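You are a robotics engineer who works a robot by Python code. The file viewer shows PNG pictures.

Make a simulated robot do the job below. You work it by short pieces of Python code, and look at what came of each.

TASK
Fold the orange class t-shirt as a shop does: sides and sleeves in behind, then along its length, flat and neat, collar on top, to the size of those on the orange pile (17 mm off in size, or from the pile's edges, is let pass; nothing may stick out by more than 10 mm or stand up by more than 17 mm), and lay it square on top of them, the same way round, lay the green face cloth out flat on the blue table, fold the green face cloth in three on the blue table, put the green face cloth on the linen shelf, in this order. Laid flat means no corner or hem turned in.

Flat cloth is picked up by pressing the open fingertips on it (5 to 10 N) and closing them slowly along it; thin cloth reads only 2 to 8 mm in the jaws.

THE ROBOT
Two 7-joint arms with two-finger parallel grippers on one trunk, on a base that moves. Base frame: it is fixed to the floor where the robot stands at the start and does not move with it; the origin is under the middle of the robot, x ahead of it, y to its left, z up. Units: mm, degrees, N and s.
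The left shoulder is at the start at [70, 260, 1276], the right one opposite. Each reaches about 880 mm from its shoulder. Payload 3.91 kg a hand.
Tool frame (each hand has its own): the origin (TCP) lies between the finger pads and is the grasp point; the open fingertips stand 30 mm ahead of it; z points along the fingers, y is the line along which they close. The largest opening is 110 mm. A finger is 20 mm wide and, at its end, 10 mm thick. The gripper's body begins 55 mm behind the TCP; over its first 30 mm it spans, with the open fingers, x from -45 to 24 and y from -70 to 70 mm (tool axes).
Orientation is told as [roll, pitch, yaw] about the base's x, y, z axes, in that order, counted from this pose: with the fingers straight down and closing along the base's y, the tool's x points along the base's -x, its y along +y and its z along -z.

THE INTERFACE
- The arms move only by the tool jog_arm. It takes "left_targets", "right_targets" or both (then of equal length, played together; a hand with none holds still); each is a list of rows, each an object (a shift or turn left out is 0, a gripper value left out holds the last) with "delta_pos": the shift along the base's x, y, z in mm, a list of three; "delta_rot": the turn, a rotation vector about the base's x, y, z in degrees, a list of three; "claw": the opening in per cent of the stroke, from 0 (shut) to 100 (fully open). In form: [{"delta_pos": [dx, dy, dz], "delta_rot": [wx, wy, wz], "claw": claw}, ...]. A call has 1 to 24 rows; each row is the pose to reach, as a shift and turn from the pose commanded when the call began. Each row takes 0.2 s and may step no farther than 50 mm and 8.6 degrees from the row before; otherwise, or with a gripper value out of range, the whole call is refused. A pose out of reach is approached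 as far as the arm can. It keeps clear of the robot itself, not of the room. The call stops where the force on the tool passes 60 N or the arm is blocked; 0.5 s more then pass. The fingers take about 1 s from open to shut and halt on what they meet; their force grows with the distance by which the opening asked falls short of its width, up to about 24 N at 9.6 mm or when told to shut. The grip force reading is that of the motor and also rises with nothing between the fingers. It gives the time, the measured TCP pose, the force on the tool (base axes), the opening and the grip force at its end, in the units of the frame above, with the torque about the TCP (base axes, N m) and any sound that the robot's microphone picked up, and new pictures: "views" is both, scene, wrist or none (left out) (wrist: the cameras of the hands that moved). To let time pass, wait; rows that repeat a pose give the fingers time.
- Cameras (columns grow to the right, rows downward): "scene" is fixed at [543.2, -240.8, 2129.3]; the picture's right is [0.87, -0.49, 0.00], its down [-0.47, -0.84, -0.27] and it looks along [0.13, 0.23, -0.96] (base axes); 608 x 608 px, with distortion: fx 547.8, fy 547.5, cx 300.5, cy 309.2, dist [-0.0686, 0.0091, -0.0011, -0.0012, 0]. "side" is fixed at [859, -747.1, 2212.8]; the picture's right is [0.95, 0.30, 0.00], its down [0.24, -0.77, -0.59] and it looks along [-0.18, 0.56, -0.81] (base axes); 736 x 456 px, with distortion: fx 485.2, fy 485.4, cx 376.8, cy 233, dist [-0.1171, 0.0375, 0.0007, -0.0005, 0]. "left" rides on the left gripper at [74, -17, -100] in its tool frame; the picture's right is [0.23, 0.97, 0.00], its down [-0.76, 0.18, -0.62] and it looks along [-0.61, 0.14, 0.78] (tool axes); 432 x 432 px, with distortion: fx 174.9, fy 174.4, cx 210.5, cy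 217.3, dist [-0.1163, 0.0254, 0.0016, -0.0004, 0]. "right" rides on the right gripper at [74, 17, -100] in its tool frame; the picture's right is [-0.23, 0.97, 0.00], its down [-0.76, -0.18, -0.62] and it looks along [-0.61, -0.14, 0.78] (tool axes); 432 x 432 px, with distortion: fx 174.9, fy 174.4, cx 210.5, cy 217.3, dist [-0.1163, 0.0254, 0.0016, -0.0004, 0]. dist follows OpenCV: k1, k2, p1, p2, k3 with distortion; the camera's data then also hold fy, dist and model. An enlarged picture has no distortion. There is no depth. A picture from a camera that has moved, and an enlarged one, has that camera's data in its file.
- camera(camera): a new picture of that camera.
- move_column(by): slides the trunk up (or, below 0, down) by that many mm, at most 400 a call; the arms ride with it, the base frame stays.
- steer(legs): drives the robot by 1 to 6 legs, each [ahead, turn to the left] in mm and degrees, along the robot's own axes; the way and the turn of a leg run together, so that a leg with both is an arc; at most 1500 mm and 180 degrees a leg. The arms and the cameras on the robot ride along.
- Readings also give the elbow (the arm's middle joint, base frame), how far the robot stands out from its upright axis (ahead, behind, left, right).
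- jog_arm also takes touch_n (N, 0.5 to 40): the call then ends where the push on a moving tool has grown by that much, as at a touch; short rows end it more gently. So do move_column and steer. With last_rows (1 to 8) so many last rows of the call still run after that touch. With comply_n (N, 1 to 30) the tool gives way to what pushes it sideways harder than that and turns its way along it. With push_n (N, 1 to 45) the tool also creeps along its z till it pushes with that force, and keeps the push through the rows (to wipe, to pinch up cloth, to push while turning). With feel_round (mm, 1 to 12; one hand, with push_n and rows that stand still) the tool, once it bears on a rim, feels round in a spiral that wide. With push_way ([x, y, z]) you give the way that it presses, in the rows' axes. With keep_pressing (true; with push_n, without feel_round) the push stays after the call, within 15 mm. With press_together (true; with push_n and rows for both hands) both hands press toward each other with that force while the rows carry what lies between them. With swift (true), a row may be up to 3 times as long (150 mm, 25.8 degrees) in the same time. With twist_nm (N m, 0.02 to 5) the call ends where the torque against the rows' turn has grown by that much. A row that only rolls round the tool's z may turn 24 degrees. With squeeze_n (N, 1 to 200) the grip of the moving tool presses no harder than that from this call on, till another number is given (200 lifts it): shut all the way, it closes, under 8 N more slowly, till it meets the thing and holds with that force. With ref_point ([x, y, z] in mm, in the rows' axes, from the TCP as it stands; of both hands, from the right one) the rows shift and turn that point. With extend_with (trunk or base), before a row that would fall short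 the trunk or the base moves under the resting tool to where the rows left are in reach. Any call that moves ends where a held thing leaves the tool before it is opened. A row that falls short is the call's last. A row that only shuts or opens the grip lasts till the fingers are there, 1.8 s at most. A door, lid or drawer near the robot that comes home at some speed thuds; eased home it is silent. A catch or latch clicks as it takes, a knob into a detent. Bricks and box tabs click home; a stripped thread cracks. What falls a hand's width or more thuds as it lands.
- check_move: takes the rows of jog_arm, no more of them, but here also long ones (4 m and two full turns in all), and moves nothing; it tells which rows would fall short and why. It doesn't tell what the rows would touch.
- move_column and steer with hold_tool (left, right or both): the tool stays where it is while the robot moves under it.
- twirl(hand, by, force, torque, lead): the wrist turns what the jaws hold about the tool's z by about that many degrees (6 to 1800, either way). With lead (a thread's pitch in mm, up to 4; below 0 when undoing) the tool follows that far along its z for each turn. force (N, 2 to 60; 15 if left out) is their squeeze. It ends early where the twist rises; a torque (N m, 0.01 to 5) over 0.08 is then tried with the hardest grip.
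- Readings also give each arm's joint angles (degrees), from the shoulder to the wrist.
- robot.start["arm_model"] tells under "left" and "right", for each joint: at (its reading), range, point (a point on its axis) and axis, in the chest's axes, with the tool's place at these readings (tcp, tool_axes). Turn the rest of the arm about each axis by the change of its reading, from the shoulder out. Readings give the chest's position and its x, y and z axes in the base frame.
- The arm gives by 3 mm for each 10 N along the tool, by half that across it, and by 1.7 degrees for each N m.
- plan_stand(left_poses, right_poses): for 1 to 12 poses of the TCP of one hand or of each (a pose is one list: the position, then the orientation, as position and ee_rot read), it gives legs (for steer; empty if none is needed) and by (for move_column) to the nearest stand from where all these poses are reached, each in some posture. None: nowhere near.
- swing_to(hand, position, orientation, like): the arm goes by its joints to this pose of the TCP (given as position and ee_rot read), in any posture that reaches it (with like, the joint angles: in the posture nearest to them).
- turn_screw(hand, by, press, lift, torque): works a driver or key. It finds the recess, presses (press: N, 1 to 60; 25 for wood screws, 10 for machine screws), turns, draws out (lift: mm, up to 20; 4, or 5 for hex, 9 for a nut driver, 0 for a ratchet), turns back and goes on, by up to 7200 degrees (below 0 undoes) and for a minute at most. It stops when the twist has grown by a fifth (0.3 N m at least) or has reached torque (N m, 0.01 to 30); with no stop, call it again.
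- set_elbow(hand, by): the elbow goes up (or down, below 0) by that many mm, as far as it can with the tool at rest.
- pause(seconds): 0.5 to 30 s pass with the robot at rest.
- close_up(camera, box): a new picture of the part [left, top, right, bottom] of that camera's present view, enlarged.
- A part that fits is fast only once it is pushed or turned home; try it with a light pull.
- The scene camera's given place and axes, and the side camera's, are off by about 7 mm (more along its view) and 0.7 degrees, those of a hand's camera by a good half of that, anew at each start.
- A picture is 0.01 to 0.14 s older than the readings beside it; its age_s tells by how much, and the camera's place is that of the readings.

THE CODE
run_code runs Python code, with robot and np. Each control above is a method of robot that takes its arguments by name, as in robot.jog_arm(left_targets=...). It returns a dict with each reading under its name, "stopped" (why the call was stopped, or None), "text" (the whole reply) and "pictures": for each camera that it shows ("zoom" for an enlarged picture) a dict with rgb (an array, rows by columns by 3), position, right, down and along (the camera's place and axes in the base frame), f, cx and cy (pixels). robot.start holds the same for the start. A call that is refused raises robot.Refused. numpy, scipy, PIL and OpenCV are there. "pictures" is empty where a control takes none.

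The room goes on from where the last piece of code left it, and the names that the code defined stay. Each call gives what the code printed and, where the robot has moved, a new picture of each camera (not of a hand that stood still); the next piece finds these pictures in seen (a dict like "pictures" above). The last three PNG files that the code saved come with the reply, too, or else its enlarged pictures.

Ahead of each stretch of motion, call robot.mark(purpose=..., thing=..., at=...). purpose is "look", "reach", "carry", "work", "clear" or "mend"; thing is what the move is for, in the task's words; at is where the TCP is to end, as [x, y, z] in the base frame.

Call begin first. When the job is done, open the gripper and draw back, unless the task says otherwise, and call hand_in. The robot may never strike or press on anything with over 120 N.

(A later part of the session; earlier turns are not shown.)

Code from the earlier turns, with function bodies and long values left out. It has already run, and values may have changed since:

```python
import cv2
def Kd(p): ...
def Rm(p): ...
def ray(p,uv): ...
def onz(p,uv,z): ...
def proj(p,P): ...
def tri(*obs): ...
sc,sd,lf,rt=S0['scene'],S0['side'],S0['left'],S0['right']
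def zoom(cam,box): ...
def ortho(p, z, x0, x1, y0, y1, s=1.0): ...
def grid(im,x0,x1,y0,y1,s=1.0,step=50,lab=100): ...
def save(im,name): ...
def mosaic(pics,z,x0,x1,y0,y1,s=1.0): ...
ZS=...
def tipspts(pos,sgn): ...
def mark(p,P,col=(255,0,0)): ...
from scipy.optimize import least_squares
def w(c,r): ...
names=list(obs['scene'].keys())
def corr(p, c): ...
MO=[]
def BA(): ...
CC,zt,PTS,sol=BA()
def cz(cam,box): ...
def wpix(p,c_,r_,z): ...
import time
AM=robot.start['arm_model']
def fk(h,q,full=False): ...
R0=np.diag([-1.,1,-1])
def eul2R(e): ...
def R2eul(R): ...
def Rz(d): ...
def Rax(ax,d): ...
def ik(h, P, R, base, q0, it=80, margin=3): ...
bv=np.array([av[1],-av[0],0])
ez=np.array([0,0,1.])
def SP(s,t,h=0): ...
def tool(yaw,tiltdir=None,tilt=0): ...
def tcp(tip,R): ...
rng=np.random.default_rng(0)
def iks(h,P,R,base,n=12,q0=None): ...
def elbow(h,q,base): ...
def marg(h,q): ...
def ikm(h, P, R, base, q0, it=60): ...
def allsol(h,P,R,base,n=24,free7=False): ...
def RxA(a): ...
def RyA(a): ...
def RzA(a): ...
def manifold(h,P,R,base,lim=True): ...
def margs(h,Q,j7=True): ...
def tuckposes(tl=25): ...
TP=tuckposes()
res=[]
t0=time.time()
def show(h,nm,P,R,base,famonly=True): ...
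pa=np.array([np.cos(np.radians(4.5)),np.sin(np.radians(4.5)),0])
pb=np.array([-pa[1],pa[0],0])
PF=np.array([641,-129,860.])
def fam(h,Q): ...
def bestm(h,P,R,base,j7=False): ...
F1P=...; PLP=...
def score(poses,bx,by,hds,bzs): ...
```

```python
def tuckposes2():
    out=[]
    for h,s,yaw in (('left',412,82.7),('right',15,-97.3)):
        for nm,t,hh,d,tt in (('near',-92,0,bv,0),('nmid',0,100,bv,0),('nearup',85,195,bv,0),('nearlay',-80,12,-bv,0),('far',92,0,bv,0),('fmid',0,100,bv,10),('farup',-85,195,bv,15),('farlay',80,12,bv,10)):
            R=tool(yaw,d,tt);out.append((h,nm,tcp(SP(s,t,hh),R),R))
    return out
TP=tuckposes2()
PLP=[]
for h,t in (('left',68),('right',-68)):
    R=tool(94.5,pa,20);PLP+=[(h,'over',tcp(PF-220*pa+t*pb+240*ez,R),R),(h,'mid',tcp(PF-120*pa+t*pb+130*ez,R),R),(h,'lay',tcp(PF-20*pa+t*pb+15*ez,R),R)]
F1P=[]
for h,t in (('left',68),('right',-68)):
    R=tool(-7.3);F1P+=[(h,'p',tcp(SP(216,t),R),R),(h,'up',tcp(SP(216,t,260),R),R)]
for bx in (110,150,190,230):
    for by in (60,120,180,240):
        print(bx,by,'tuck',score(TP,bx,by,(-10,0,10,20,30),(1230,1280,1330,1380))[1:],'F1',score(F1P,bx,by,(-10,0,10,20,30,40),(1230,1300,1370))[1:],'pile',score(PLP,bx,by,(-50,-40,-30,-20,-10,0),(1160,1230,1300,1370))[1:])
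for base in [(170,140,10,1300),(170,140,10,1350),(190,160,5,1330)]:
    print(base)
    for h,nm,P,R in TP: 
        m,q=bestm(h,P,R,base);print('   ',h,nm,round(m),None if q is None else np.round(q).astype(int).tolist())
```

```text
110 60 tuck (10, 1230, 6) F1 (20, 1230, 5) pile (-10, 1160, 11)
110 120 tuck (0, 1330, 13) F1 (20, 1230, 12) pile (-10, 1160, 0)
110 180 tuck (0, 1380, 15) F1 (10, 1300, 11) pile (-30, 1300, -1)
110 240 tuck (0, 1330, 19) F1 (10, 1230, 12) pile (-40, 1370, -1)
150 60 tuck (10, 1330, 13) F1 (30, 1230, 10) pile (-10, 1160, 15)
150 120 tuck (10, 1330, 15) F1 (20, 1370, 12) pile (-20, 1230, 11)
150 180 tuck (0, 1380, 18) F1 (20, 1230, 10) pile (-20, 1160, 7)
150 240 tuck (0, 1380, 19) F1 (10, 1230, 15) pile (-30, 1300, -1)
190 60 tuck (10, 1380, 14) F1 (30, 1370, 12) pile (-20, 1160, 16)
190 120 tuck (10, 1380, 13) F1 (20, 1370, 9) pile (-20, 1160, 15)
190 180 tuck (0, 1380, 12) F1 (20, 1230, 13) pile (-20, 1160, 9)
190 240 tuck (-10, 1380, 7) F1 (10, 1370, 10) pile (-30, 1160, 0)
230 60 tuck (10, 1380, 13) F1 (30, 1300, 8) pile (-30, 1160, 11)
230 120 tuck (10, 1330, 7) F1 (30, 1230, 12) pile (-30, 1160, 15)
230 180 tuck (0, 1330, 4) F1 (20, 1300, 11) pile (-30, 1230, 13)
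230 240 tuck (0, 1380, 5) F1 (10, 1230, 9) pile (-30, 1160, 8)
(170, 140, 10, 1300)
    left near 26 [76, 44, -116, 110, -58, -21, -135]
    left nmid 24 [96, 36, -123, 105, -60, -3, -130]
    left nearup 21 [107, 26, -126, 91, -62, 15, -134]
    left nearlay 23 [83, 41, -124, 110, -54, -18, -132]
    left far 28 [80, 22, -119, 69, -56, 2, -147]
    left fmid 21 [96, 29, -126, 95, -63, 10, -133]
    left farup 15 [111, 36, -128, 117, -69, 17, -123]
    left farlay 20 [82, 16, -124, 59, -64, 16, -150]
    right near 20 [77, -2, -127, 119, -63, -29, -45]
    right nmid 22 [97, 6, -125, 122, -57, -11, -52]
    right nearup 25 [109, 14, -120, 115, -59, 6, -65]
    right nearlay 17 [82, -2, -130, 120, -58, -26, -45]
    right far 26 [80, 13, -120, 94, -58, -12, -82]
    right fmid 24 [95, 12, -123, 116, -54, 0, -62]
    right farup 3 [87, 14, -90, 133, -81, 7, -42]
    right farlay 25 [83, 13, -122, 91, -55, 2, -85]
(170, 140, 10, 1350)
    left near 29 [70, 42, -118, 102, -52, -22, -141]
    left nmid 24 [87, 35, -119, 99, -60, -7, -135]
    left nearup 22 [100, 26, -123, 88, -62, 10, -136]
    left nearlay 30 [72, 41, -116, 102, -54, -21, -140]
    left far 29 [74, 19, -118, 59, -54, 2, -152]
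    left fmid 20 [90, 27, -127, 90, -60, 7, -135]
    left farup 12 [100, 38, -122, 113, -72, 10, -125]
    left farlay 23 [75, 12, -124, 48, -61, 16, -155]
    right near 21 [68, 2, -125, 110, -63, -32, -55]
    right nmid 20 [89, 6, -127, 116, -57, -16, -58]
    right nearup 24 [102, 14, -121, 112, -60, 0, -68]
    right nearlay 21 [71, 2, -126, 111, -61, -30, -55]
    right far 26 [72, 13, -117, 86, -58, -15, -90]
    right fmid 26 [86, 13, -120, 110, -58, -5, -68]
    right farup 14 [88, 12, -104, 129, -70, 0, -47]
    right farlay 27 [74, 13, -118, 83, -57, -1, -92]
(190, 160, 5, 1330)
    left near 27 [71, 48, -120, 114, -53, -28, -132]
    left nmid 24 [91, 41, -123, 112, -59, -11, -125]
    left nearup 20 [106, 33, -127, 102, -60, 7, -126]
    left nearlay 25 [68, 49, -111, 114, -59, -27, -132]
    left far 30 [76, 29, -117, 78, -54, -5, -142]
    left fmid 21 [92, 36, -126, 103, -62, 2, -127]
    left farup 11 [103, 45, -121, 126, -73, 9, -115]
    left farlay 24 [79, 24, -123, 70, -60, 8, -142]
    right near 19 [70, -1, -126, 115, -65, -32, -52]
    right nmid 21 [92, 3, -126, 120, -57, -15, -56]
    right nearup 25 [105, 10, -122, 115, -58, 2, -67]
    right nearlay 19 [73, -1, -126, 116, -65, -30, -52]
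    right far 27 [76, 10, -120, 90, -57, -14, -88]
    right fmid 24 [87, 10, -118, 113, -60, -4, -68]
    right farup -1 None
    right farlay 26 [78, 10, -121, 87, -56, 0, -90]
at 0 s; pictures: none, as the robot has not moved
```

```python
def legs_end(legs,p=(0,0,0)):
    x,y,h=p
    for d,t in legs:
        a0=np.radians(h);a1=np.radians(h+t)
        if abs(t)<1e-6:x+=d*np.cos(a0);y+=d*np.sin(a0)
        else:r=d/np.radians(t);x+=r*(np.sin(a1)-np.sin(a0));y-=r*(np.cos(a1)-np.cos(a0))
        h+=t
    return np.array([x,y,h])
s_=least_squares(lambda v:legs_end([(v[0],v[1]),(v[0],8-v[1])])[:2]-[160,130],[100,60]);print(s_.x)
print(legs_end([(0,39),(206,0),(0,-31)]),legs_end([(40,48),(110,0),(65,-40)]))
for z in (1100,1150,1200):
    for dx in (400,440): show('left','swing %d %d'%(dx,z),[dx,327,z],tool(-105.3),(0,0,0,1346))
base=(160,130,8,1346)
for h,s,yaw in (('left',408,-97.3),('right',14,-97.3)):
    for nm,t,hh,d,tt in (('pre',-92,120,bv,0),('near',-92,0,bv,0),('nearup',85,180,bv,0),('nearlay',-75,10,-bv,10),('far',92,0,bv,0),('farup',-85,175,bv,10),('farlay',75,10,bv,15)):
        R=tool(yaw,d,tt);show(h,nm,tcp(SP(s,t,hh),R),R,base)
for base in [(160,130,8,1346),(160,130,20,1346),(160,130,20,1280)]:
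  print(base)
  for h,t in (('left',70),('right',-70)):
    for yaw in (172.7,-7.3):
        R=tool(yaw);show(h,'pinch %d'%yaw,tcp(SP(216,t),R),R,base);show(h,'  up',tcp(SP(216,t,260),R),R,base)
```

```text
[109.9  74.2]
[160.1 129.6   8. ] [165.3 127.4   8. ]
   left swing 400 1100 none
   left swing 440 1100 m19 [118, 46, -128, 123, -65, 7, 58] j7 range 56 58 elb [ 329.  513. 1460.]
   left swing 400 1150 none
   left swing 440 1150 m8 [119, 48, -117, 124, -76, 13, 58] j7 range 57 59 elb [ 316.  524. 1465.]
   left swing 400 1200 none
   left swing 440 1200 m15 [133, 44, -128, 123, -69, 21, 58] j7 range 56 58 elb [ 292.  508. 1529.]
   left pre m23 [91, 47, -124, 120, -60, -15, 53] j7 range 50 55 elb [ 429.  694. 1335.]
   left near m30 [69, 45, -114, 103, -54, -22, 38] j7 range 26 47 elb [ 418.  680. 1231.]
   left nearup m23 [99, 29, -123, 87, -61, 9, 42] j7 range 33 52 elb [ 510.  604. 1381.]
   left nearlay m35 [66, 50, -112, 108, -46, -32, 32] j7 range 19 42 elb [ 390.  700. 1229.]
   left far m30 [74, 22, -117, 60, -54, 2, 27] j7 range -7 45 elb [ 517.  559. 1233.]
   left farup m15 [99, 43, -123, 116, -69, 3, 55] j7 range 53 57 elb [ 451.  674. 1376.]
   left farlay m17 [74, 8, -130, 36, -65, 27, 20] j7 range 2 35 elb [ 543.  476. 1221.]
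   right pre m14 [95, -9, -130, 126, -53, -18, -38] j7 range -39 -36 elb [ 620.   17. 1356.]
   right near m21 [70, -1, -126, 107, -61, -29, -58] j7 range -65 145 elb [ 607.  -37. 1201.]
   right nearup m23 [102, 9, -124, 106, -56, 2, -70] j7 range -75 -62 elb [ 640. -101. 1405.]
   right nearlay m16 [72, -7, -130, 110, -67, -36, -45] j7 range -50 170 elb [ 600.    1. 1213.]
   right far m26 [75, 8, -121, 82, -55, -10, -90] j7 range -110 80 elb [ 627.  -94. 1233.]
   right farup m17 [104, -2, -128, 127, -43, -2, -45] j7 range -47 -45 elb [ 627.  -30. 1419.]
   right farlay m26 [76, 7, -121, 73, -56, 10, -96] j7 range -114 -79 elb [ 628.  -89. 1236.]
(160, 130, 8, 1346)
   left pinch 172 m27 [74, 7, -117, 73, -57, -7, -37] j7 range -60 -19 elb [ 546.  466. 1225.]
   left   up m25 [111, 10, -121, 102, -59, 14, -15] j7 range -21 -5 elb [ 543.  485. 1463.]
   left pinch -7 m27 [74, 7, -117, 73, -57, -7, 143] j7 range 119 160 elb [ 546.  466. 1225.]
   left   up m11 [103, 13, -109, 100, -72, 10, 161] j7 range 158 170 elb [ 549.  504. 1423.]
   right pinch 172 m3 [16, -20, -50, 72, 1, -97, -112] j7 range -150 5 elb [ 357.   45. 1016.]
   right   up m2 [98, -21, -96, 89, -81, 7, 36] j7 range 35 40 elb [ 578.   93. 1389.]
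   right pinch -7 m3 [16, -20, -50, 72, 1, -97, 68] j7 range 30 170 elb [ 357.   45. 1016.]
   right   up m2 [98, -21, -96, 89, -81, 7, -144] j7 range -145 -139 elb [ 578.   93. 1389.]
(160, 130, 20, 1346)
   left pinch 172 m15 [65, -8, -99, 48, -69, -15, -62] j7 range -92 -27 elb [ 478.  433. 1183.]
   left   up m18 [106, -4, -114, 85, -66, 18, -27] j7 range -34 -7 elb [ 499.  470. 1435.]
   left pinch -7 m15 [65, -8, -99, 48, -69, -15, 118] j7 range 87 152 elb [ 478.  433. 1183.]
   left   up m18 [106, -4, -114, 85, -66, 18, 153] j7 range 145 170 elb [ 499.  470. 1435.]
   right pinch 172 m13 [65, -10, -109, 74, -69, -20, 22] j7 range -167 43 elb [ 589.  113. 1180.]
   right   up m13 [105, -10, -106, 104, -69, 10, 51] j7 range 48 62 elb [ 618.  120. 1434.]
   right pinch -7 m13 [65, -10, -109, 74, -69, -20, -158] j7 range -169 67 elb [ 589.  113. 1180.]
   right   up m13 [105, -10, -106, 104, -69, 10, -129] j7 range -131 -117 elb [ 618.  120. 1434.]
(160, 130, 20, 1280)
   left pinch 172 m17 [78, -6, -112, 65, -67, -2, -44] j7 range -58 147 elb [ 501.  455. 1191.]
   left   up m18 [116, -5, -116, 87, -63, 27, -25] j7 range -32 -5 elb [ 480.  461. 1430.]
   left pinch -7 m17 [78, -6, -112, 65, -67, -2, 136] j7 range -57 160 elb [ 501.  455. 1191.]
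   left   up m17 [116, -5, -116, 87, -63, 27, 155] j7 range 147 170 elb [ 480.  461. 1430.]
   right pinch 172 m12 [76, -11, -112, 86, -70, -12, 34] j7 range -132 50 elb [ 611.  123. 1179.]
   right   up m14 [114, -9, -102, 106, -68, 19, 52] j7 range 50 67 elb [ 605.  107. 1424.]
   right pinch -7 m12 [76, -11, -112, 86, -70, -12, -146] j7 range -151 67 elb [ 611.  123. 1179.]
   right   up m14 [114, -9, -102, 106, -68, 19, -128] j7 range -130 -112 elb [ 605.  107. 1424.]
at 0 s; pictures: none, as the robot has not moved
```

```python
ST={}
def upd(r,pr=True):
    global ST
    ST=r
    if pr:
        if r.get('stopped'):print('STOPPED:',r['stopped'])
        for h in('left','right'):
            if h+'_position' in r: print(h,r[h+'_position'],r[h+'_ee_rot'],'F',r[h+'_force'],'open',r[h+'_opening'],'g',r[h+'_grasp_force'],'q',r[h+'_joint angles'])
        print('t',r['time'],'base',r.get('robot x, y, heading'),'chest',r.get('chest position'))
    return r
robot.mark(purpose='reach',thing='orange class t-shirt',at=[512,510,830])
r=upd(robot.move_column(by=70))
m,q=bestm('left',[460,327,1130],tool(-105.3),(0,0,0,1346),True);print(m,q)
try:
    r=upd(robot.swing_to(hand='left',position=[460,327,1130],orientation=[0,0,-105.3],like=[float(x) for x in q]));print(r['text'])
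except robot.Refused as e: print('refused',e)
```

```text
left [527.1, 350.8, 1475.0] [0.0, 0.0, -0.1] F [0.4, 0.1, 0.2] open 110.0 g 0.0 q [150.4, 2.3, 145.5, 65.5, 83.7, 75.3, -128.3]
right [308.9, -69.2, 1387.8] [0.0, 0.0, 0.1] F [0.0, -0.3, 0.2] open 110.0 g 0.0 q [146.4, 15.3, -89.9, 122.5, -66.0, 52.8, -150.8]
t 1.4 base [-2.2, 1.7, -0.1] chest [0.6, -0.1, 1346.0]
16.124893188049086 [ 120.3   44.6 -126.   119.3  -67.9   11.8   55. ]
refused it found no way there; nothing moved
at 1 s; pictures: scene, right, left, side
```

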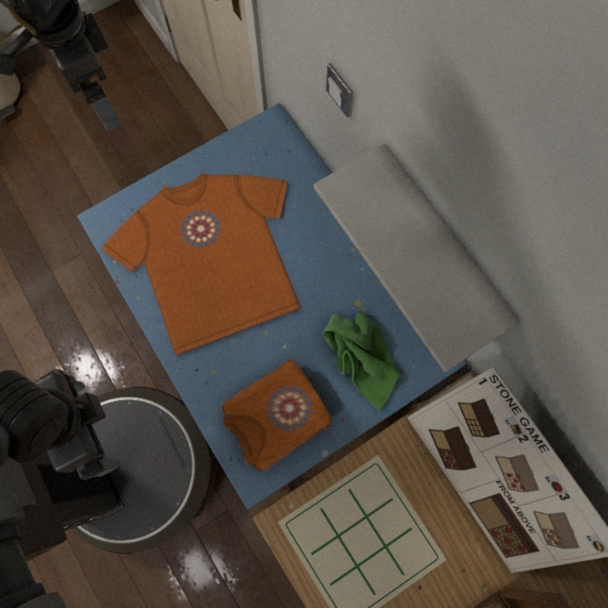

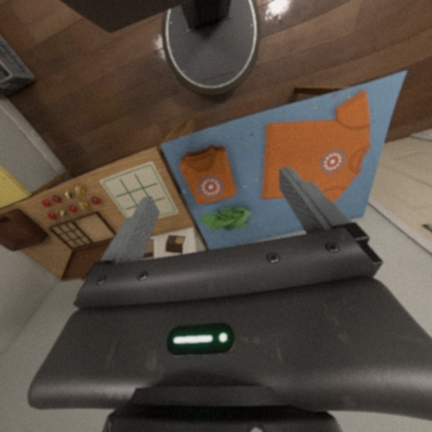

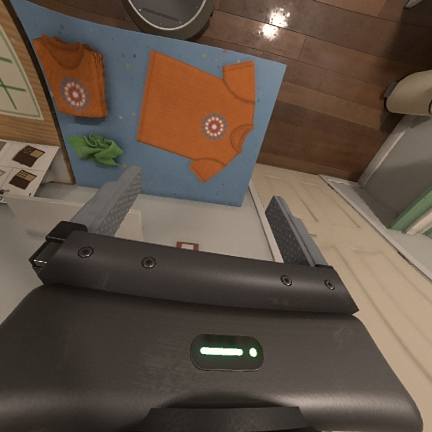

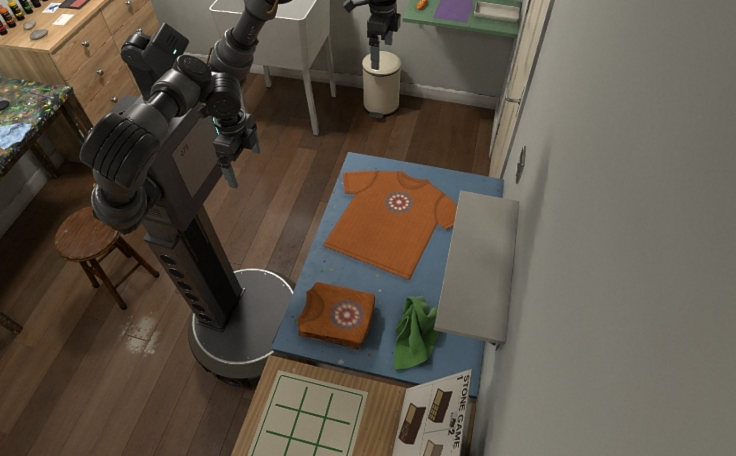

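```python
def fkv(Q,h='left'):
    Q=np.radians(np.atleast_2d(Q));S=np.array([69.8,260.1,0])
    U=RyA(-Q[:,0])@RxA(Q[:,1])@RzA(Q[:,2]);E=S+U@np.array([31.2,0,-378.3])
    F=U@RyA(-Q[:,3]);W5=E+F@np.array([-31,0,-232.1]);G=F@RxA(Q[:,4]);W6=W5+G@np.array([0,0,-77.5])
    T=G@RyA(-Q[:,5])@RzA(Q[:,6]);P=W6+T@np.array([0,0,-190.])
    if h=='right':
        M=np.diag([1.,-1,1]);return E@M,W5@M,W6@M,P@M,M@(T@R0)@M
    return E,W5,W6,P,T@R0
qs=np.array(ST['left_joint angles']);print(fkv(qs)[3])
def seg(qa,qb,n=30):
    Q=qa+np.linspace(0,1,n)[:,None]*(qb-qa);E,W5,W6,P,T=fkv(Q)
    d=P[-1]-P[0];L=np.linalg.norm(d)+1e-9;u=np.clip((P-P[0])@d/L**2,0,1)
    dev=np.linalg.norm(P-P[0]-u[:,None]*d,axis=1).max();sink=min(P[0,2],P[-1,2])-P[:,2].min()
    return dev,sink,E,W5,W6,P
def roomclear(pts,cz_=1346):
    p=pts+[0,0,cz_];c=960-p[:,0]
    tb=np.maximum(np.maximum(330-p[:,0],p[:,1]-600),p[:,2]-800)
    sh=np.maximum(np.maximum(810-p[:,0],p[:,1]-200),np.abs(p[:,2]-1150)-20)
    body=np.maximum(pts[:,0]-130,np.abs(pts[:,1])-170)
    return min(c.min(),tb.min(),sh.min(),body.min())
def cost(qa,qb):
    dev,sink,E,W5,W6,P=seg(qa,qb)
    cl=roomclear(np.vstack([E,W5,W6,P]))
    return max(0,dev-170)+2*max(0,sink-30)+max(0,110-cl),np.linalg.norm(np.diff(P,axis=0),axis=1).sum(),dev,sink,cl
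print(cost(qs,q))
# direct swings to any fingers-down pose in the wanted family
out=[]
for dx in (300,400,500,600):
  for dy in (260,360,460,560,660):
    for dz in (-400,-300,-200,-50,100):
        Q=fam('left',manifold('left',[dx,dy,dz],tool(-105),(0,0,0,0)))
        for qq in Q[::4]:
            out.append((cost(qs,qq),(dx,dy,dz),np.round(qq)))
out.sort(key=lambda o:o[0][0]);print(len(out))
for o in out[:5]:print(np.round(o[0]),o[1:])
rg=np.array(AM['left']['range'])
best=[]
for tr in range(12):
    qm=(qs+q)/2+rng.normal(0,30,7);qm=np.clip(qm,rg[:,0]+8,rg[:,1]-8)
    def tot(qm):
        a_,b_=cost(qs,qm),cost(qm,q);return 10*(a_[0]+b_[0])+a_[1]+b_[1]+1.0*(np.abs(qm-qs).sum()+np.abs(q-qm).sum())
    f=tot(qm)
    for it in range(500):
        qn=np.clip(qm+rng.normal(0,1,7)*rng.choice([2,8,25]),rg[:,0]+8,rg[:,1]-8);fn=tot(qn)
        if fn<f:qm,f=qn,fn
    best.append((f,qm))
best.sort(key=lambda b:b[0])
for f,qm in best[:5]:print(round(f),np.round(qm),np.round(cost(qs,qm)),np.round(cost(qm,q)),fkv(qm)[3],fkv(qm)[4][0][:,2])
```

```text
[[526.3 351.  129.2]]
(np.float64(711.5269532910893), np.float64(2624.6905351641317), np.float64(735.4478935406621), np.float64(0.0), np.float64(-36.07905975042725))
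166
[ 370. 2435.  540.    0.  117.] ((600, 560, -400), array([  79.,   33., -116.,   21.,  -68.,   26.,  -20.]))
[ 387. 2328.  557.    0.  128.] ((600, 460, -400), array([ 69.,  38., -68.,  44., -84., -18., -13.]))
[ 389. 2340.  559.    0.  125.] ((600, 460, -400), array([ 69.,  38., -70.,  44., -83., -16., -12.]))
[ 392. 2534.  562.    0.  111.] ((600, 560, -400), array([  82.,   36., -125.,   31.,  -62.,   29.,  -10.]))
[ 401. 2095.  571.    0.  146.] ((500, 660, -400), array([ 62.,  52., -50.,  27., -82., -22., -48.]))
2824 [  -0.   48.   38.   50.  -74.  107. -128.] [  0. 884. 168.   0. 149.] [  0. 791. 169.   2. 213.] [[ 328.2  684.2 -153.5]] [ 0.3 -0.2  0.9]
2831 [  9.  51.  35.  36. -76. 107. -75.] [  0. 845. 159.   0. 149.] [  0. 814. 170.   0. 220.] [[ 346.7  730.5 -145.8]] [ 0.3 -0.1  1. ]
2846 [   8.   52.   33.   28.  -75.  106. -105.] [  0. 835. 170.   0. 149.] [  0. 825. 168.   0. 188.] [[ 343.5  747.  -185.4]] [0.4 0.  0.9]
3449 [ 56. -15. -44.  28.  76.  75. -59.] [ 59. 999. 229.   0. 128.] [  0. 828. 169.   0. 136.] [[640.5  12.3 -28.6]] [ 0.  -0.3  1. ]
3456 [  55.  -15.  -43.   30.   76.   80. -130.] [  59. 1002.  229.    0.  129.] [  0. 823. 168.   0. 140.] [[625.3   7.2 -32.5]] [-0.  -0.3  0.9]
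at 1 s; pictures: none, as the robot has not moved
```

```python
def tot2(V,qe):
    Ws=[qs]+list(V)+[qe];f=0
    for a_,b_ in zip(Ws[:-1],Ws[1:]):
        c_=cost(a_,b_);f+=10*c_[0]+c_[1]+0.8*np.abs(a_-b_).sum()
    return f
t0=time.time();R2=[]
for nv in (1,2):
  for tr in range(8):
    V=np.array([qs+(q-qs)*(i+1)/(nv+1) for i in range(nv)])
    V[:,0]=rng.uniform(20,90);V[:,1]=rng.uniform(0,60);V[:,3]=rng.uniform(30,80);V[:,4:6]=rng.uniform(-40,40,2)
    f=tot2(V,q)
    for it in range(2500):
        Vn=V.copy();i=rng.integers(nv);Vn[i]+=rng.normal(0,1,7)*rng.choice([1,4,15])*(rng.random(7)<0.6);Vn=np.clip(Vn,rg[:,0]+8,rg[:,1]-8);fn=tot2(Vn,q)
        if fn<f:V,f=Vn,fn
    R2.append((f,V))
R2.sort(key=lambda b:b[0])
for f,V in R2[:4]+[r for r in R2 if len(r[1])==1][:2]:
    print(round(f));Ws=[qs]+list(V)+[q]
    for a_,b_ in zip(Ws[:-1],Ws[1:]):print('   ',np.round(b_),np.round(cost(a_,b_)),fkv(b_)[3][0],fkv(b_)[4][0][:,2])
print(time.time()-t0)
```

```text
1847
    [  98.    8.   97.   33.   76. -107.  -23.] [  0. 314.  39.   0. 149.] [755.4 338.   72.4] [ 0.5 -0.7  0.5]
    [  97.    7.  -61.   35.  -76. -107.   49.] [  0.  72.  23.   0. 193.] [756.8 347.6  56.6] [ 0.4  0.9 -0.1]
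    [ 120.   45. -126.  119.  -68.   12.   55.] [  0. 530.  84.   0. 111.] [ 460.1  326.7 -216.1] [ 0. -0. -1.]
1915
    [ 63. -15.  49.  65.  76. 107. -99.] [  0. 388. 131.   0. 149.] [503.8 412.7 -11.6] [-0.6  0.3  0.8]
    [ 37.  54. -26.  70. -76. 107.  16.] [  0. 248.  75.   0. 196.] [470.1 424.4 -88.3] [-0.1 -0.7  0.7]
    [ 120.   45. -126.  119.  -68.   12.   55.] [  0. 403. 132.   6. 264.] [ 460.1  326.7 -216.1] [ 0. -0. -1.]
1915
    [ 62. -15.  48.  66.  76. 107. -91.] [  0. 398. 139.   0. 149.] [505.6 406.8 -13.4] [-0.6  0.3  0.8]
    [ 38.  53. -27.  70. -76. 107.  25.] [  0. 245.  72.   0. 194.] [470.5 420.1 -91.5] [-0.1 -0.7  0.7]
    [ 120.   45. -126.  119.  -68.   12.   55.] [  0. 397. 131.   7. 265.] [ 460.1  326.7 -216.1] [ 0. -0. -1.]
1915
    [ 62. -15.  48.  65.  76. 107. -61.] [  0. 397. 138.   0. 149.] [506.  407.7 -15. ] [-0.5  0.3  0.8]
    [ 38.  54. -27.  70. -76. 107. -29.] [  0. 245.  74.   0. 194.] [470.5 421.1 -89.8] [-0.1 -0.7  0.7]
    [ 120.   45. -126.  119.  -68.   12.   55.] [  0. 398. 131.   6. 265.] [ 460.1  326.7 -216.1] [ 0. -0. -1.]
2585
    [  6.  49.  36.  46. -76. 107. -50.] [  0. 875. 169.   0. 149.] [ 345.6  692.6 -137.7] [ 0.2 -0.2  1. ]
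    [ 120.   45. -126.  119.  -68.   12.   55.] [  0. 789. 170.   1. 227.] [ 460.1  326.7 -216.1] [ 0. -0. -1.]
2585
    [  4.  47.  36.  45. -76. 107. -23.] [  0. 862. 170.   0. 149.] [ 339.   695.1 -160.3] [ 0.3 -0.1  1. ]
    [ 120.   45. -126.  119.  -68.   12.   55.] [  0. 799. 170.   1. 205.] [ 460.1  326.7 -216.1] [ 0. -0. -1.]
15.173062801361084
at 1 s; pictures: none, as the robot has not moved
```

```python
def prof(P,R):
    Q=manifold('left',P,R,(0,0,0,0),lim=False);rg=np.array(AM['left']['range'])
    m=np.minimum(Q-rg[:,0],rg[:,1]-Q)[:,:6].min(1);Q=Q[m>0];m=m[m>0]
    s=''
    for b0 in range(140,-140,-20):
        k=(Q[:,2]<=b0)&(Q[:,2]>b0-20);s+='%3s'%('%d'%m[k].max() if k.any() else '.')
    return s
for P in ([560,460,-450],[600,460,-450],[620,400,-450],[500,600,-450],[450,700,-450],[500,460,-550],[400,560,-550],[560,360,-550],[600,560,-350],[640,460,-350]):
    print(P,prof(P,tool(0)))
print('leaning')
for tl in (30,50,70):
  for P in ([650,400,-350],[700,400,-300],[700,450,-200],[750,400,-200],[780,400,-100]):
    print(tl,P,prof(P,tool(0,np.array([-1,-0.2,0]),tl)))
```

```text
[560, 460, -450]  24 23 10  1  7 10 10  8  .  1  8 16 27 22
[600, 460, -450]  24 21 11  5  3 20 20  5  3  5  9 16 26 25
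[620, 400, -450]  22 21 12  6  4 18 21  6  4  5  8 15 26 26
[500, 600, -450]  23 20  8  1 14 12 14  .  1  6 12 20 29 22
[450, 700, -450]  20 15  9 10 25 25 12 10  8  9 13 21 29 23
[500, 460, -550]  23 22 18 10  6 26 26  6 10 14 21 29 34 25
[400, 560, -550]  25 24 11  4 21 21  3  9 15 22 29 36 39 26
[560, 360, -550]  16 14 12 12 11 17 31 17 11 13 18 25 32 26
[600, 560, -350]  19 13  .  .  . 12 12 12  .  .  .  4 14 19
[640, 460, -350]  19 14  3  .  .  9  6  8  .  .  .  5 15 20
leaning
30 [650, 400, -350]  11  6  3  4  6 26 26  4  9 16 24 30 35 26
30 [700, 400, -300]  13  9  6  7  8  5 26  4  8 13 20 26 32 22
30 [700, 450, -200]  18 16 13  6  1 13 13 12  .  2 10 19 27 23
30 [750, 400, -200]  16 14 12 11  6  3 23 22  3  7 11 19 28 23
30 [780, 400, -100]  21 21 14  8  7  9 23 23  9  7  7 12 21 23
50 [650, 400, -350]   8  0  .  .  4 21 44 48 48 48 48 48 41 26
50 [700, 400, -300]   9  2  .  .  5 18 43 48 43 43 46 50 45 26
50 [700, 450, -200]  15 10  5  7 12 33 27 15 21 27 33 39 40 24
50 [750, 400, -200]  11  6  2  3  7 16 40 37 26 28 33 38 40 23
50 [780, 400, -100]  12  9  5  6 11 17 34 25 15 18 23 30 34 22
70 [650, 400, -350]   3  .  .  .  8 21 37 47 47 48 48 48 42 24
70 [700, 400, -300]   5  .  .  .  8 20 37 51 51 51 51 51 46 26
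70 [700, 450, -200]  12  5  .  3 14 31 46 46 45 45 45 45 43 26
70 [750, 400, -200]   7  .  .  .  6 20 37 52 54 54 54 54 43 24
70 [780, 400, -100]   8  2  .  .  5 18 38 54 56 53 53 55 46 23
at 1 s; pictures: none, as the robot has not moved
```

```python
def cost3(qa,qb):
    Q=qa+np.linspace(0,1,24)[:,None]*(qb-qa);E,W5,W6,P,T=fkv(Q)
    d=P[-1]-P[0];L=np.linalg.norm(d)+1e-9;u=np.clip((P-P[0])@d/L**2,0,1)
    dev=np.linalg.norm(P-P[0]-u[:,None]*d,axis=1).max();sink=min(P[0,2],P[-1,2])-P[:,2].min()
    cl=roomclear(np.vstack([E,W5,W6,P]))
    tr=np.einsum('nij,nij->n',T[1:],T[:-1]);ang=np.degrees(np.arccos(np.clip((tr-1)/2,-1,1))).sum()
    return max(0,dev-170)+2*max(0,sink-30)+max(0,120-cl),np.linalg.norm(np.diff(P,axis=0),axis=1).sum(),ang,dev,sink,cl
def tot3(V,qe):
    Ws=[qs]+list(V)+[qe];f=0
    for a_,b_ in zip(Ws[:-1],Ws[1:]):
        c_=cost3(a_,b_);f+=10*c_[0]+c_[1]+3*c_[2]+0.3*np.abs(a_-b_).sum()+60
    return f
t0=time.time();R3=[]
for nv in (2,3):
  for Pv,tl in (([600,460,-400],10),([700,400,-300],30),([650,400,-350],30),([700,450,-200],40)):
    Q=manifold('left',Pv,tool(-20,np.array([-1,-0.2,0]),tl),(0,0,0,0));Q=Q[Q[:,0]<140]
    V=np.array([Q[np.abs(Q[:,2]-j).argmin()] for j in ((110,-10) if nv==2 else (120,40,-40))])
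    f=tot3(V,q)
    for it in range(4000):
        Vn=V.copy();i=rng.integers(nv);Vn[i]+=rng.normal(0,1,7)*rng.choice([1,3,10])*(rng.random(7)<0.6);Vn=np.clip(Vn,rg[:,0]+8,rg[:,1]-8);fn=tot3(Vn,q)
        if fn<f:V,f=Vn,fn
    R3.append((f,V))
R3.sort(key=lambda b:b[0])
for f,V in R3[:2]+[r for r in R3 if len(r[1])==2][:3]:
    print(round(f));Ws=[qs]+list(V)+[q]
    for a_,b_ in zip(Ws[:-1],Ws[1:]):print('   ',np.round(b_),np.round(cost3(a_,b_)),fkv(b_)[3][0],fkv(b_)[4][0][:,2])
print(time.time()-t0)
```

```text
2359
    [  99.  -11.   59.   43.   76.  -18. -152.] [  0. 347.  73.  79.   0. 149.] [776.2 400.3 -15.6] [ 0.6  0.3 -0.7]
    [  74.    5.  -22.   49.   76.  -87. -118.] [  0. 161.  25.  42.   0. 170.] [775.1 370.1 -93. ] [ 0.6  0.3 -0.8]
    [ 56.  36. -55.  99. -76. -89.  55.] [  0. 294.  31.  45.   0. 121.] [ 656.5  344.2 -252.9] [ 0.8  0.5 -0.4]
    [ 120.   45. -126.  119.  -68.   12.   55.] [  0. 297.  85.  87.   0. 146.] [ 460.1  326.7 -216.1] [ 0. -0. -1.]
2359
    [ 101.  -11.   62.   43.   76.  -14. -157.] [  0. 333.  72.  73.   0. 149.] [771.8 404.1  -6.2] [ 0.6  0.4 -0.7]
    [  75.    5.  -22.   47.   76.  -87. -124.] [  0. 167.  28.  43.   0. 174.] [776.6 373.6 -85.3] [ 0.5  0.4 -0.8]
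    [ 56.  37. -56. 101. -76. -90.  55.] [  0. 313.  31.  47.   0. 120.] [ 647.   342.3 -257.8] [ 0.8  0.5 -0.4]
    [ 120.   45. -126.  119.  -68.   12.   55.] [  0. 284.  83.  83.   0. 156.] [ 460.1  326.7 -216.1] [ 0. -0. -1.]
2619
    [  97.    3.   32.   34.   76.  -86. -128.] [  0. 454. 109. 156.   0. 149.] [778.6 370.5  28.4] [ 0.7 -0.3 -0.7]
    [ 87.  11. -38.  48. -76. -86.  43.] [  0. 294.  56.  92.   0. 131.] [789.7 287.7 -32.3] [ 0.6  0.5 -0.6]
    [ 120.   45. -126.  119.  -68.   12.   55.] [  0. 530. 108.  85.   0. 120.] [ 460.1  326.7 -216.1] [ 0. -0. -1.]
2621
    [  96.    3.   30.   37.   76.  -83. -128.] [  0. 456. 109. 154.   0. 149.] [780.4 384.9  38.3] [ 0.7 -0.2 -0.7]
    [ 82.  14. -34.  61. -76. -87.  53.] [  0. 324.  45.  94.   0. 135.] [783.6 286.3 -31.7] [ 0.7  0.4 -0.5]
    [ 120.   45. -126.  119.  -68.   12.   55.] [  0. 520. 112.  98.   0. 120.] [ 460.1  326.7 -216.1] [ 0. -0. -1.]
2633
    [  94.    2.   29.   41.   76.  -82. -129.] [  0. 463. 111. 157.   0. 149.] [780.9 389.8  35. ] [ 0.7 -0.2 -0.6]
    [ 71.  16. -27.  78. -76. -93.  46.] [  0. 310.  46.  71.   0. 120.] [755.2 283.6 -55.9] [ 0.8  0.4 -0.5]
    [ 120.   45. -126.  119.  -68.   12.   55.] [  0. 520. 113. 126.   0. 120.] [ 460.1  326.7 -216.1] [ 0. -0. -1.]
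17.78449320793152
at 1 s; pictures: none, as the robot has not moved
```

```python
V=[r for r in R3 if len(r[1])==2][0][1]
for qq in list(V)+[q]:
    T,O=fk('left',qq);P=T+np.array(ST['chest position'])
    try:
        r=upd(robot.swing_to(hand='left',position=P.tolist(),orientation=R2eul(O).tolist(),like=[float(x) for x in qq]))
        if r['stopped'] or np.abs(np.array(r['left_joint angles'])-qq).max()>20: print('differs',qq);break
    except robot.Refused as e: print('refused',e);break
```

```text
left [779.2, 370.7, 1374.4] [13.5, -47.8, -45.0] F [0.4, 0.9, 0.4] open 110.0 g 0.1 q [96.5, 3.3, 31.5, 34.4, 75.4, -86.6, -127.5]
right [308.6, -68.8, 1388.3] [0.0, 0.0, 0.1] F [0.5, 0.0, -0.2] open 110.0 g 0.1 q [146.5, 15.3, -89.9, 122.4, -66.1, 52.9, -150.9]
t 5.5 base [-2.2, 1.7, -0.1] chest [0.2, 0.3, 1345.9]
left [790.3, 288.5, 1313.3] [53.8, -8.0, -46.5] F [-0.3, -0.1, 1.1] open 110.0 g 0.0 q [86.7, 11.3, -37.3, 48.7, -75.0, -87.0, 41.1]
right [308.6, -69.0, 1388.4] [0.0, 0.0, 0.1] F [0.0, 0.2, 0.1] open 110.0 g 0.0 q [146.5, 15.3, -89.9, 122.4, -66.1, 52.9, -150.9]
t 9.2 base [-2.2, 1.7, -0.1] chest [0.2, 0.1, 1345.7]
left [460.9, 327.1, 1129.7] [-0.2, -0.1, -105.5] F [0.3, 0.0, 0.1] open 110.0 g 0.1 q [119.7, 44.6, -125.4, 119.0, -68.3, 11.9, 54.6]
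right [308.9, -69.2, 1388.1] [0.0, 0.0, 0.1] F [0.2, 0.2, -0.4] open 110.0 g 0.1 q [146.4, 15.3, -89.9, 122.6, -66.0, 52.7, -150.7]
t 12.3 base [-2.2, 1.7, -0.1] chest [0.5, -0.1, 1346.9]
at 12 s; pictures: scene, left, side
```

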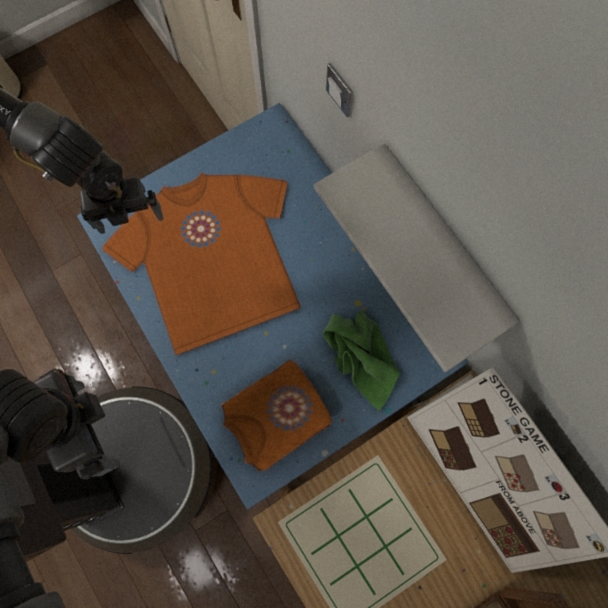

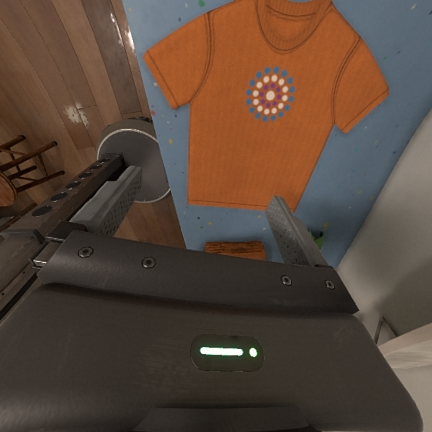

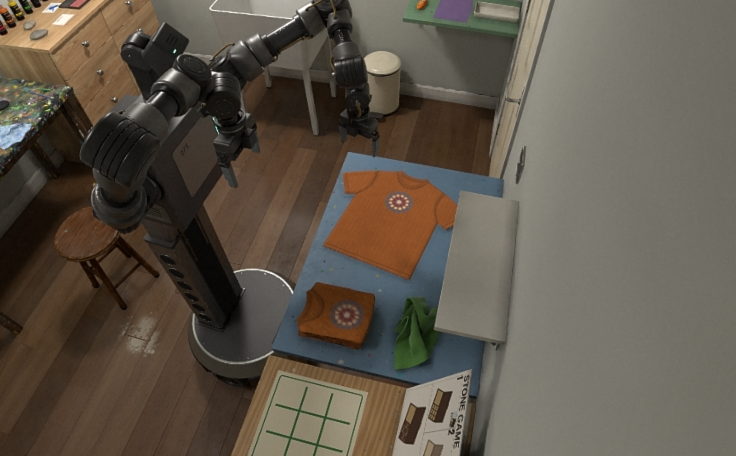

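```python
def findmark(p,cn,n,win=16,z=None):
    qc=corr(p,CC[cn]);x,y=PTS[n];z=(zt+(4 if n=='pr' else 0))
    s=3.;im,m=ortho(qc,z,x-win,x+win,y-win,y+win,s)
    if not m.all():return None
    im=cv2.GaussianBlur(im.astype(np.float32),(0,0),2)
    bg=np.median(im.reshape(-1,3),0)
    if n!='pr' and not (bg[2]>bg[0]*1.15):return None
    d=np.linalg.norm(im-bg,axis=2)
    if n=='pr': d=im[...,2]-bg[2]
    c0=int(win*s);k=int(7*s);sub=d[c0-k:c0+k,c0-k:c0+k]
    if sub.max()<14:return None
    i,j=np.unravel_index(sub.argmax(),sub.shape)
    nl,lab=cv2.connectedComponents((d>0.55*sub.max()).astype(np.uint8));mk=lab==lab[i+c0-k,j+c0-k]
    if mk[0].any() or mk[-1].any() or mk[:,0].any() or mk[:,-1].any():return None
    r_,c_=np.nonzero(mk);X=np.array([x+win-r_.mean()/s,y+win-c_.mean()/s,z])
    return proj(qc,X)[0],X[:2]-[x,y]
def addobs(p,cn,sg=0.7):
    out={}
    for n in names:
        f=findmark(p,cn,n)
        if f is not None: MO.append((cn,p,n,f[0],sg));out[n]=np.round(f[1],1).tolist()
    print(cn,out)
for bx in ([130,0,280,150],[260,0,410,150],[150,110,300,260],[260,100,410,250]):
    addobs(zoom('left',bx),'left')
CC,zt,PTS,sol=BA()
r=upd(robot.steer(legs=[[40,48],[110,0],[62,-40]]));print(r['text'])
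```

```text
left {'y4': [4.5, 0.0], 'pr': [4.6, -0.3]}
left {'pr': [4.6, -0.3]}
left {'w1': [4.1, -0.5], 'y2': [4.4, -0.3], 'y3': [4.2, 0.4], 'g2': [3.9, 0.2], 'dk': [4.2, 0.1], 'y4': [4.6, 0.0]}
left {'y1': [6.3, -1.2]}
z 802.00236969815 +- 1.928364591858146 rms 0.41637326713317885 xy sd [1.1 1.2 1.1 1.3]
scene [-1.66, -1.58, -1.07, -0.58, 0.0, -0.23]
side [-4.38, -0.2, -0.49, -0.12, 0.16, -0.07]
left [0.88, 0.89, 1.01, -0.27, 0.35, -0.14]
right [-2.59, 1.85, -0.82, 0.05, -0.58, 0.35]
left [579.2, 506.1, 1130.2] [0.0, 0.0, -98.4] F [0.1, 0.3, 0.3] open 110.0 g 0.1 q [119.6, 44.8, -125.2, 119.1, -68.5, 11.7, 54.6]
right [477.0, 93.8, 1388.2] [0.0, -0.1, 7.2] F [0.0, 0.4, -0.3] open 110.0 g 0.2 q [146.3, 15.4, -89.8, 122.7, -66.0, 52.6, -150.5]
t 17.7 base [163.9, 122.2, 6.9] chest [162.9, 124.3, 1346.9]
time: 17.7
left_position: [579.2, 506.1, 1130.2]
left_ee_rot: [0.0, 0.0, -98.4]
left_force: [0.1, 0.3, 0.3]
left_wrist_torque: [-0.04, 0.02, -0.01]
left_opening: 110.0
left_grasp_force: 0.1
left_joint angles: [119.6, 44.8, -125.2, 119.1, -68.5, 11.7, 54.6]
left_elbow: [426.0, 669.0, 1473.0]
right_position: [477.0, 93.8, 1388.2]
right_ee_rot: [0.0, -0.1, 7.2]
right_force: [0.0, 0.4, -0.3]
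right_wrist_torque: [-0.04, 0.0, 0.0]
right_opening: 110.0
right_grasp_force: 0.2
right_joint angles: [146.3, 15.4, -89.8, 122.7, -66.0, 52.6, -150.5]
right_elbow: [480.0, -170.0, 1657.0]
trunk travel left (down, up): [-857.0, 83.0]
robot x, y, heading: [163.9, 122.2, 6.9]
stands out: [530.0, 280.0, 590.0, 390.0]
chest position: [162.9, 124.3, 1346.9]
chest axes: [[0.9923, 0.1239, 0.001], [-0.1239, 0.9923, -0.0004], [-0.0011, 0.0003, 1.0]]
at 18 s; pictures: scene, right, left, side, 045_zoom.png, 046_zoom.png, 047_zoom.png
```

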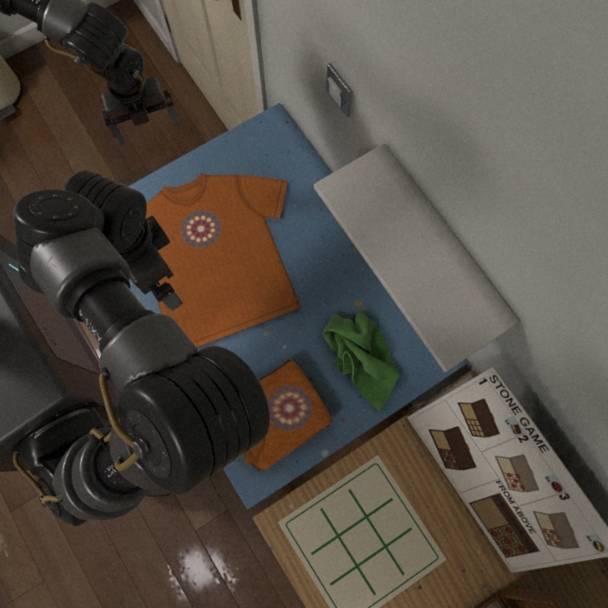

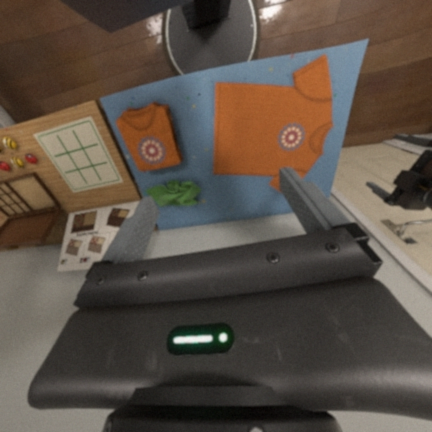

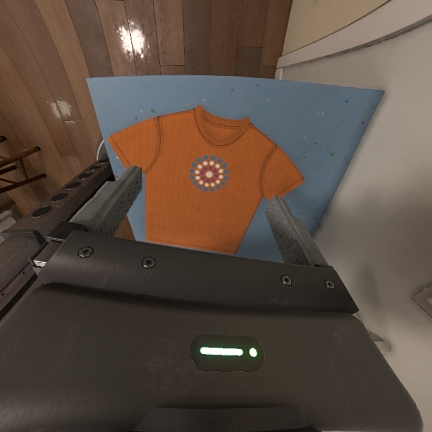

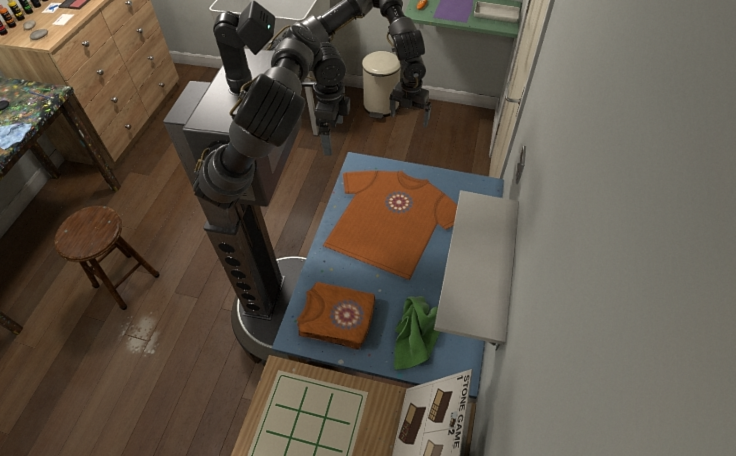

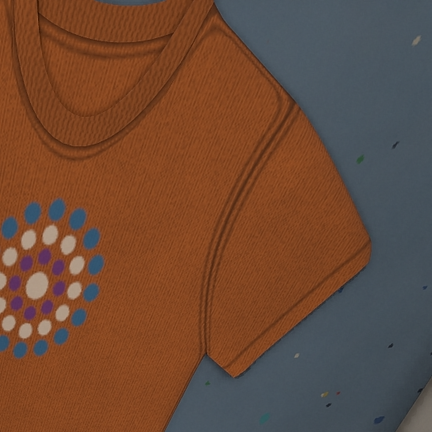

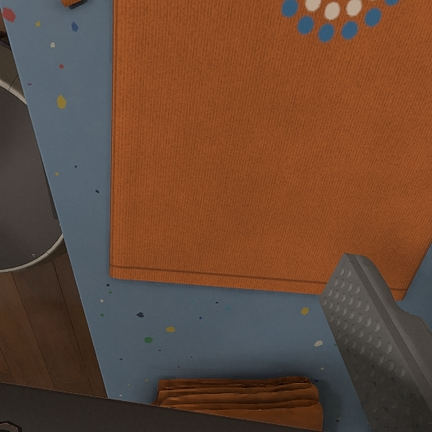

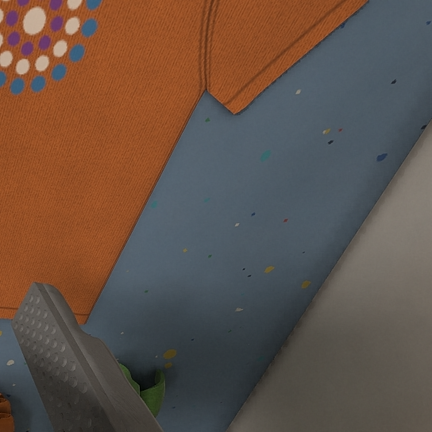

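```python
for bx in ([90,60,230,200],[250,60,390,200]):
    addobs(zoom('left',bx),'left')
for bx in ([90,60,230,200],[200,20,380,200]):
    addobs(zoom('right',bx),'right')
addobs(ZS[0],'scene');addobs(ZS[2],'scene');addobs(ZS[4],'scene');addobs(ZS[3],'scene')
CC,zt,PTS,sol=BA()
a=cz('left',[180,95,260,175]);b=cz('left',[100,110,170,180])
save(np.hstack([cv2.resize(a['rgb'],(750,750)),cv2.resize(b['rgb'],(750,750))]),'p1.png')
Bs=(320,880,50,570)
save(grid(mosaic([corr(p,CC['scene']) for p in [sc]+ZS],zt+3,*Bs,s=2),*Bs,s=2,step=20,lab=40),'p2.png')
```

```text
left {'g3': [-0.7, 0.3], 'pr': [-0.2, 0.5]}
left {'g1': [0.1, -0.2], 'pu': [0.2, -0.3]}
right {'w1': [0.3, 0.6], 'y2': [0.6, 1.0], 'y3': [0.7, 0.9], 'g2': [0.5, 0.6], 'dk': [0.6, 0.6], 'bl': [-0.0, 1.5], 'w2': [0.9, 1.5]}
right {'y2': [0.2, 0.7], 'y4': [0.4, 0.5], 'g3': [-0.5, 0.6], 'pr': [0.1, 0.6]}
scene {'g3': [0.1, 0.0], 'pr': [0.5, 0.2]}
scene {'y2': [0.3, 0.4], 'y3': [0.3, 0.4], 'g2': [0.0, 0.1], 'dk': [0.3, 0.1], 'y4': [0.6, 0.3]}
scene {'y3': [0.3, 0.4], 'g2': [-0.0, 0.0], 'dk': [0.2, 0.0], 'r2': [-0.5, 0.2], 'bl': [-0.3, 1.0], 'w2': [0.4, 0.5]}
scene {'y1': [0.4, 0.3], 'yb': [0.0, 0.2], 'w1': [-0.0, 0.1], 'y2': [0.3, 0.3], 'r2': [-0.5, 0.3]}
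z 800.9755028728264 +- 1.5798548981237592 rms 0.4163197450119989 xy sd [0.6 0.7 0.6 0.7]
scene [-0.44, -2.59, -2.67, -0.63, -0.02, -0.29]
side [-3.01, -0.6, -2.48, -0.16, 0.12, -0.11]
left [1.19, 0.43, 1.09, -0.29, 0.36, -0.2]
right [-2.55, 2.09, -1.6, 0.04, -0.63, 0.28]
at 18 s; pictures: p1.png, p2.png
```

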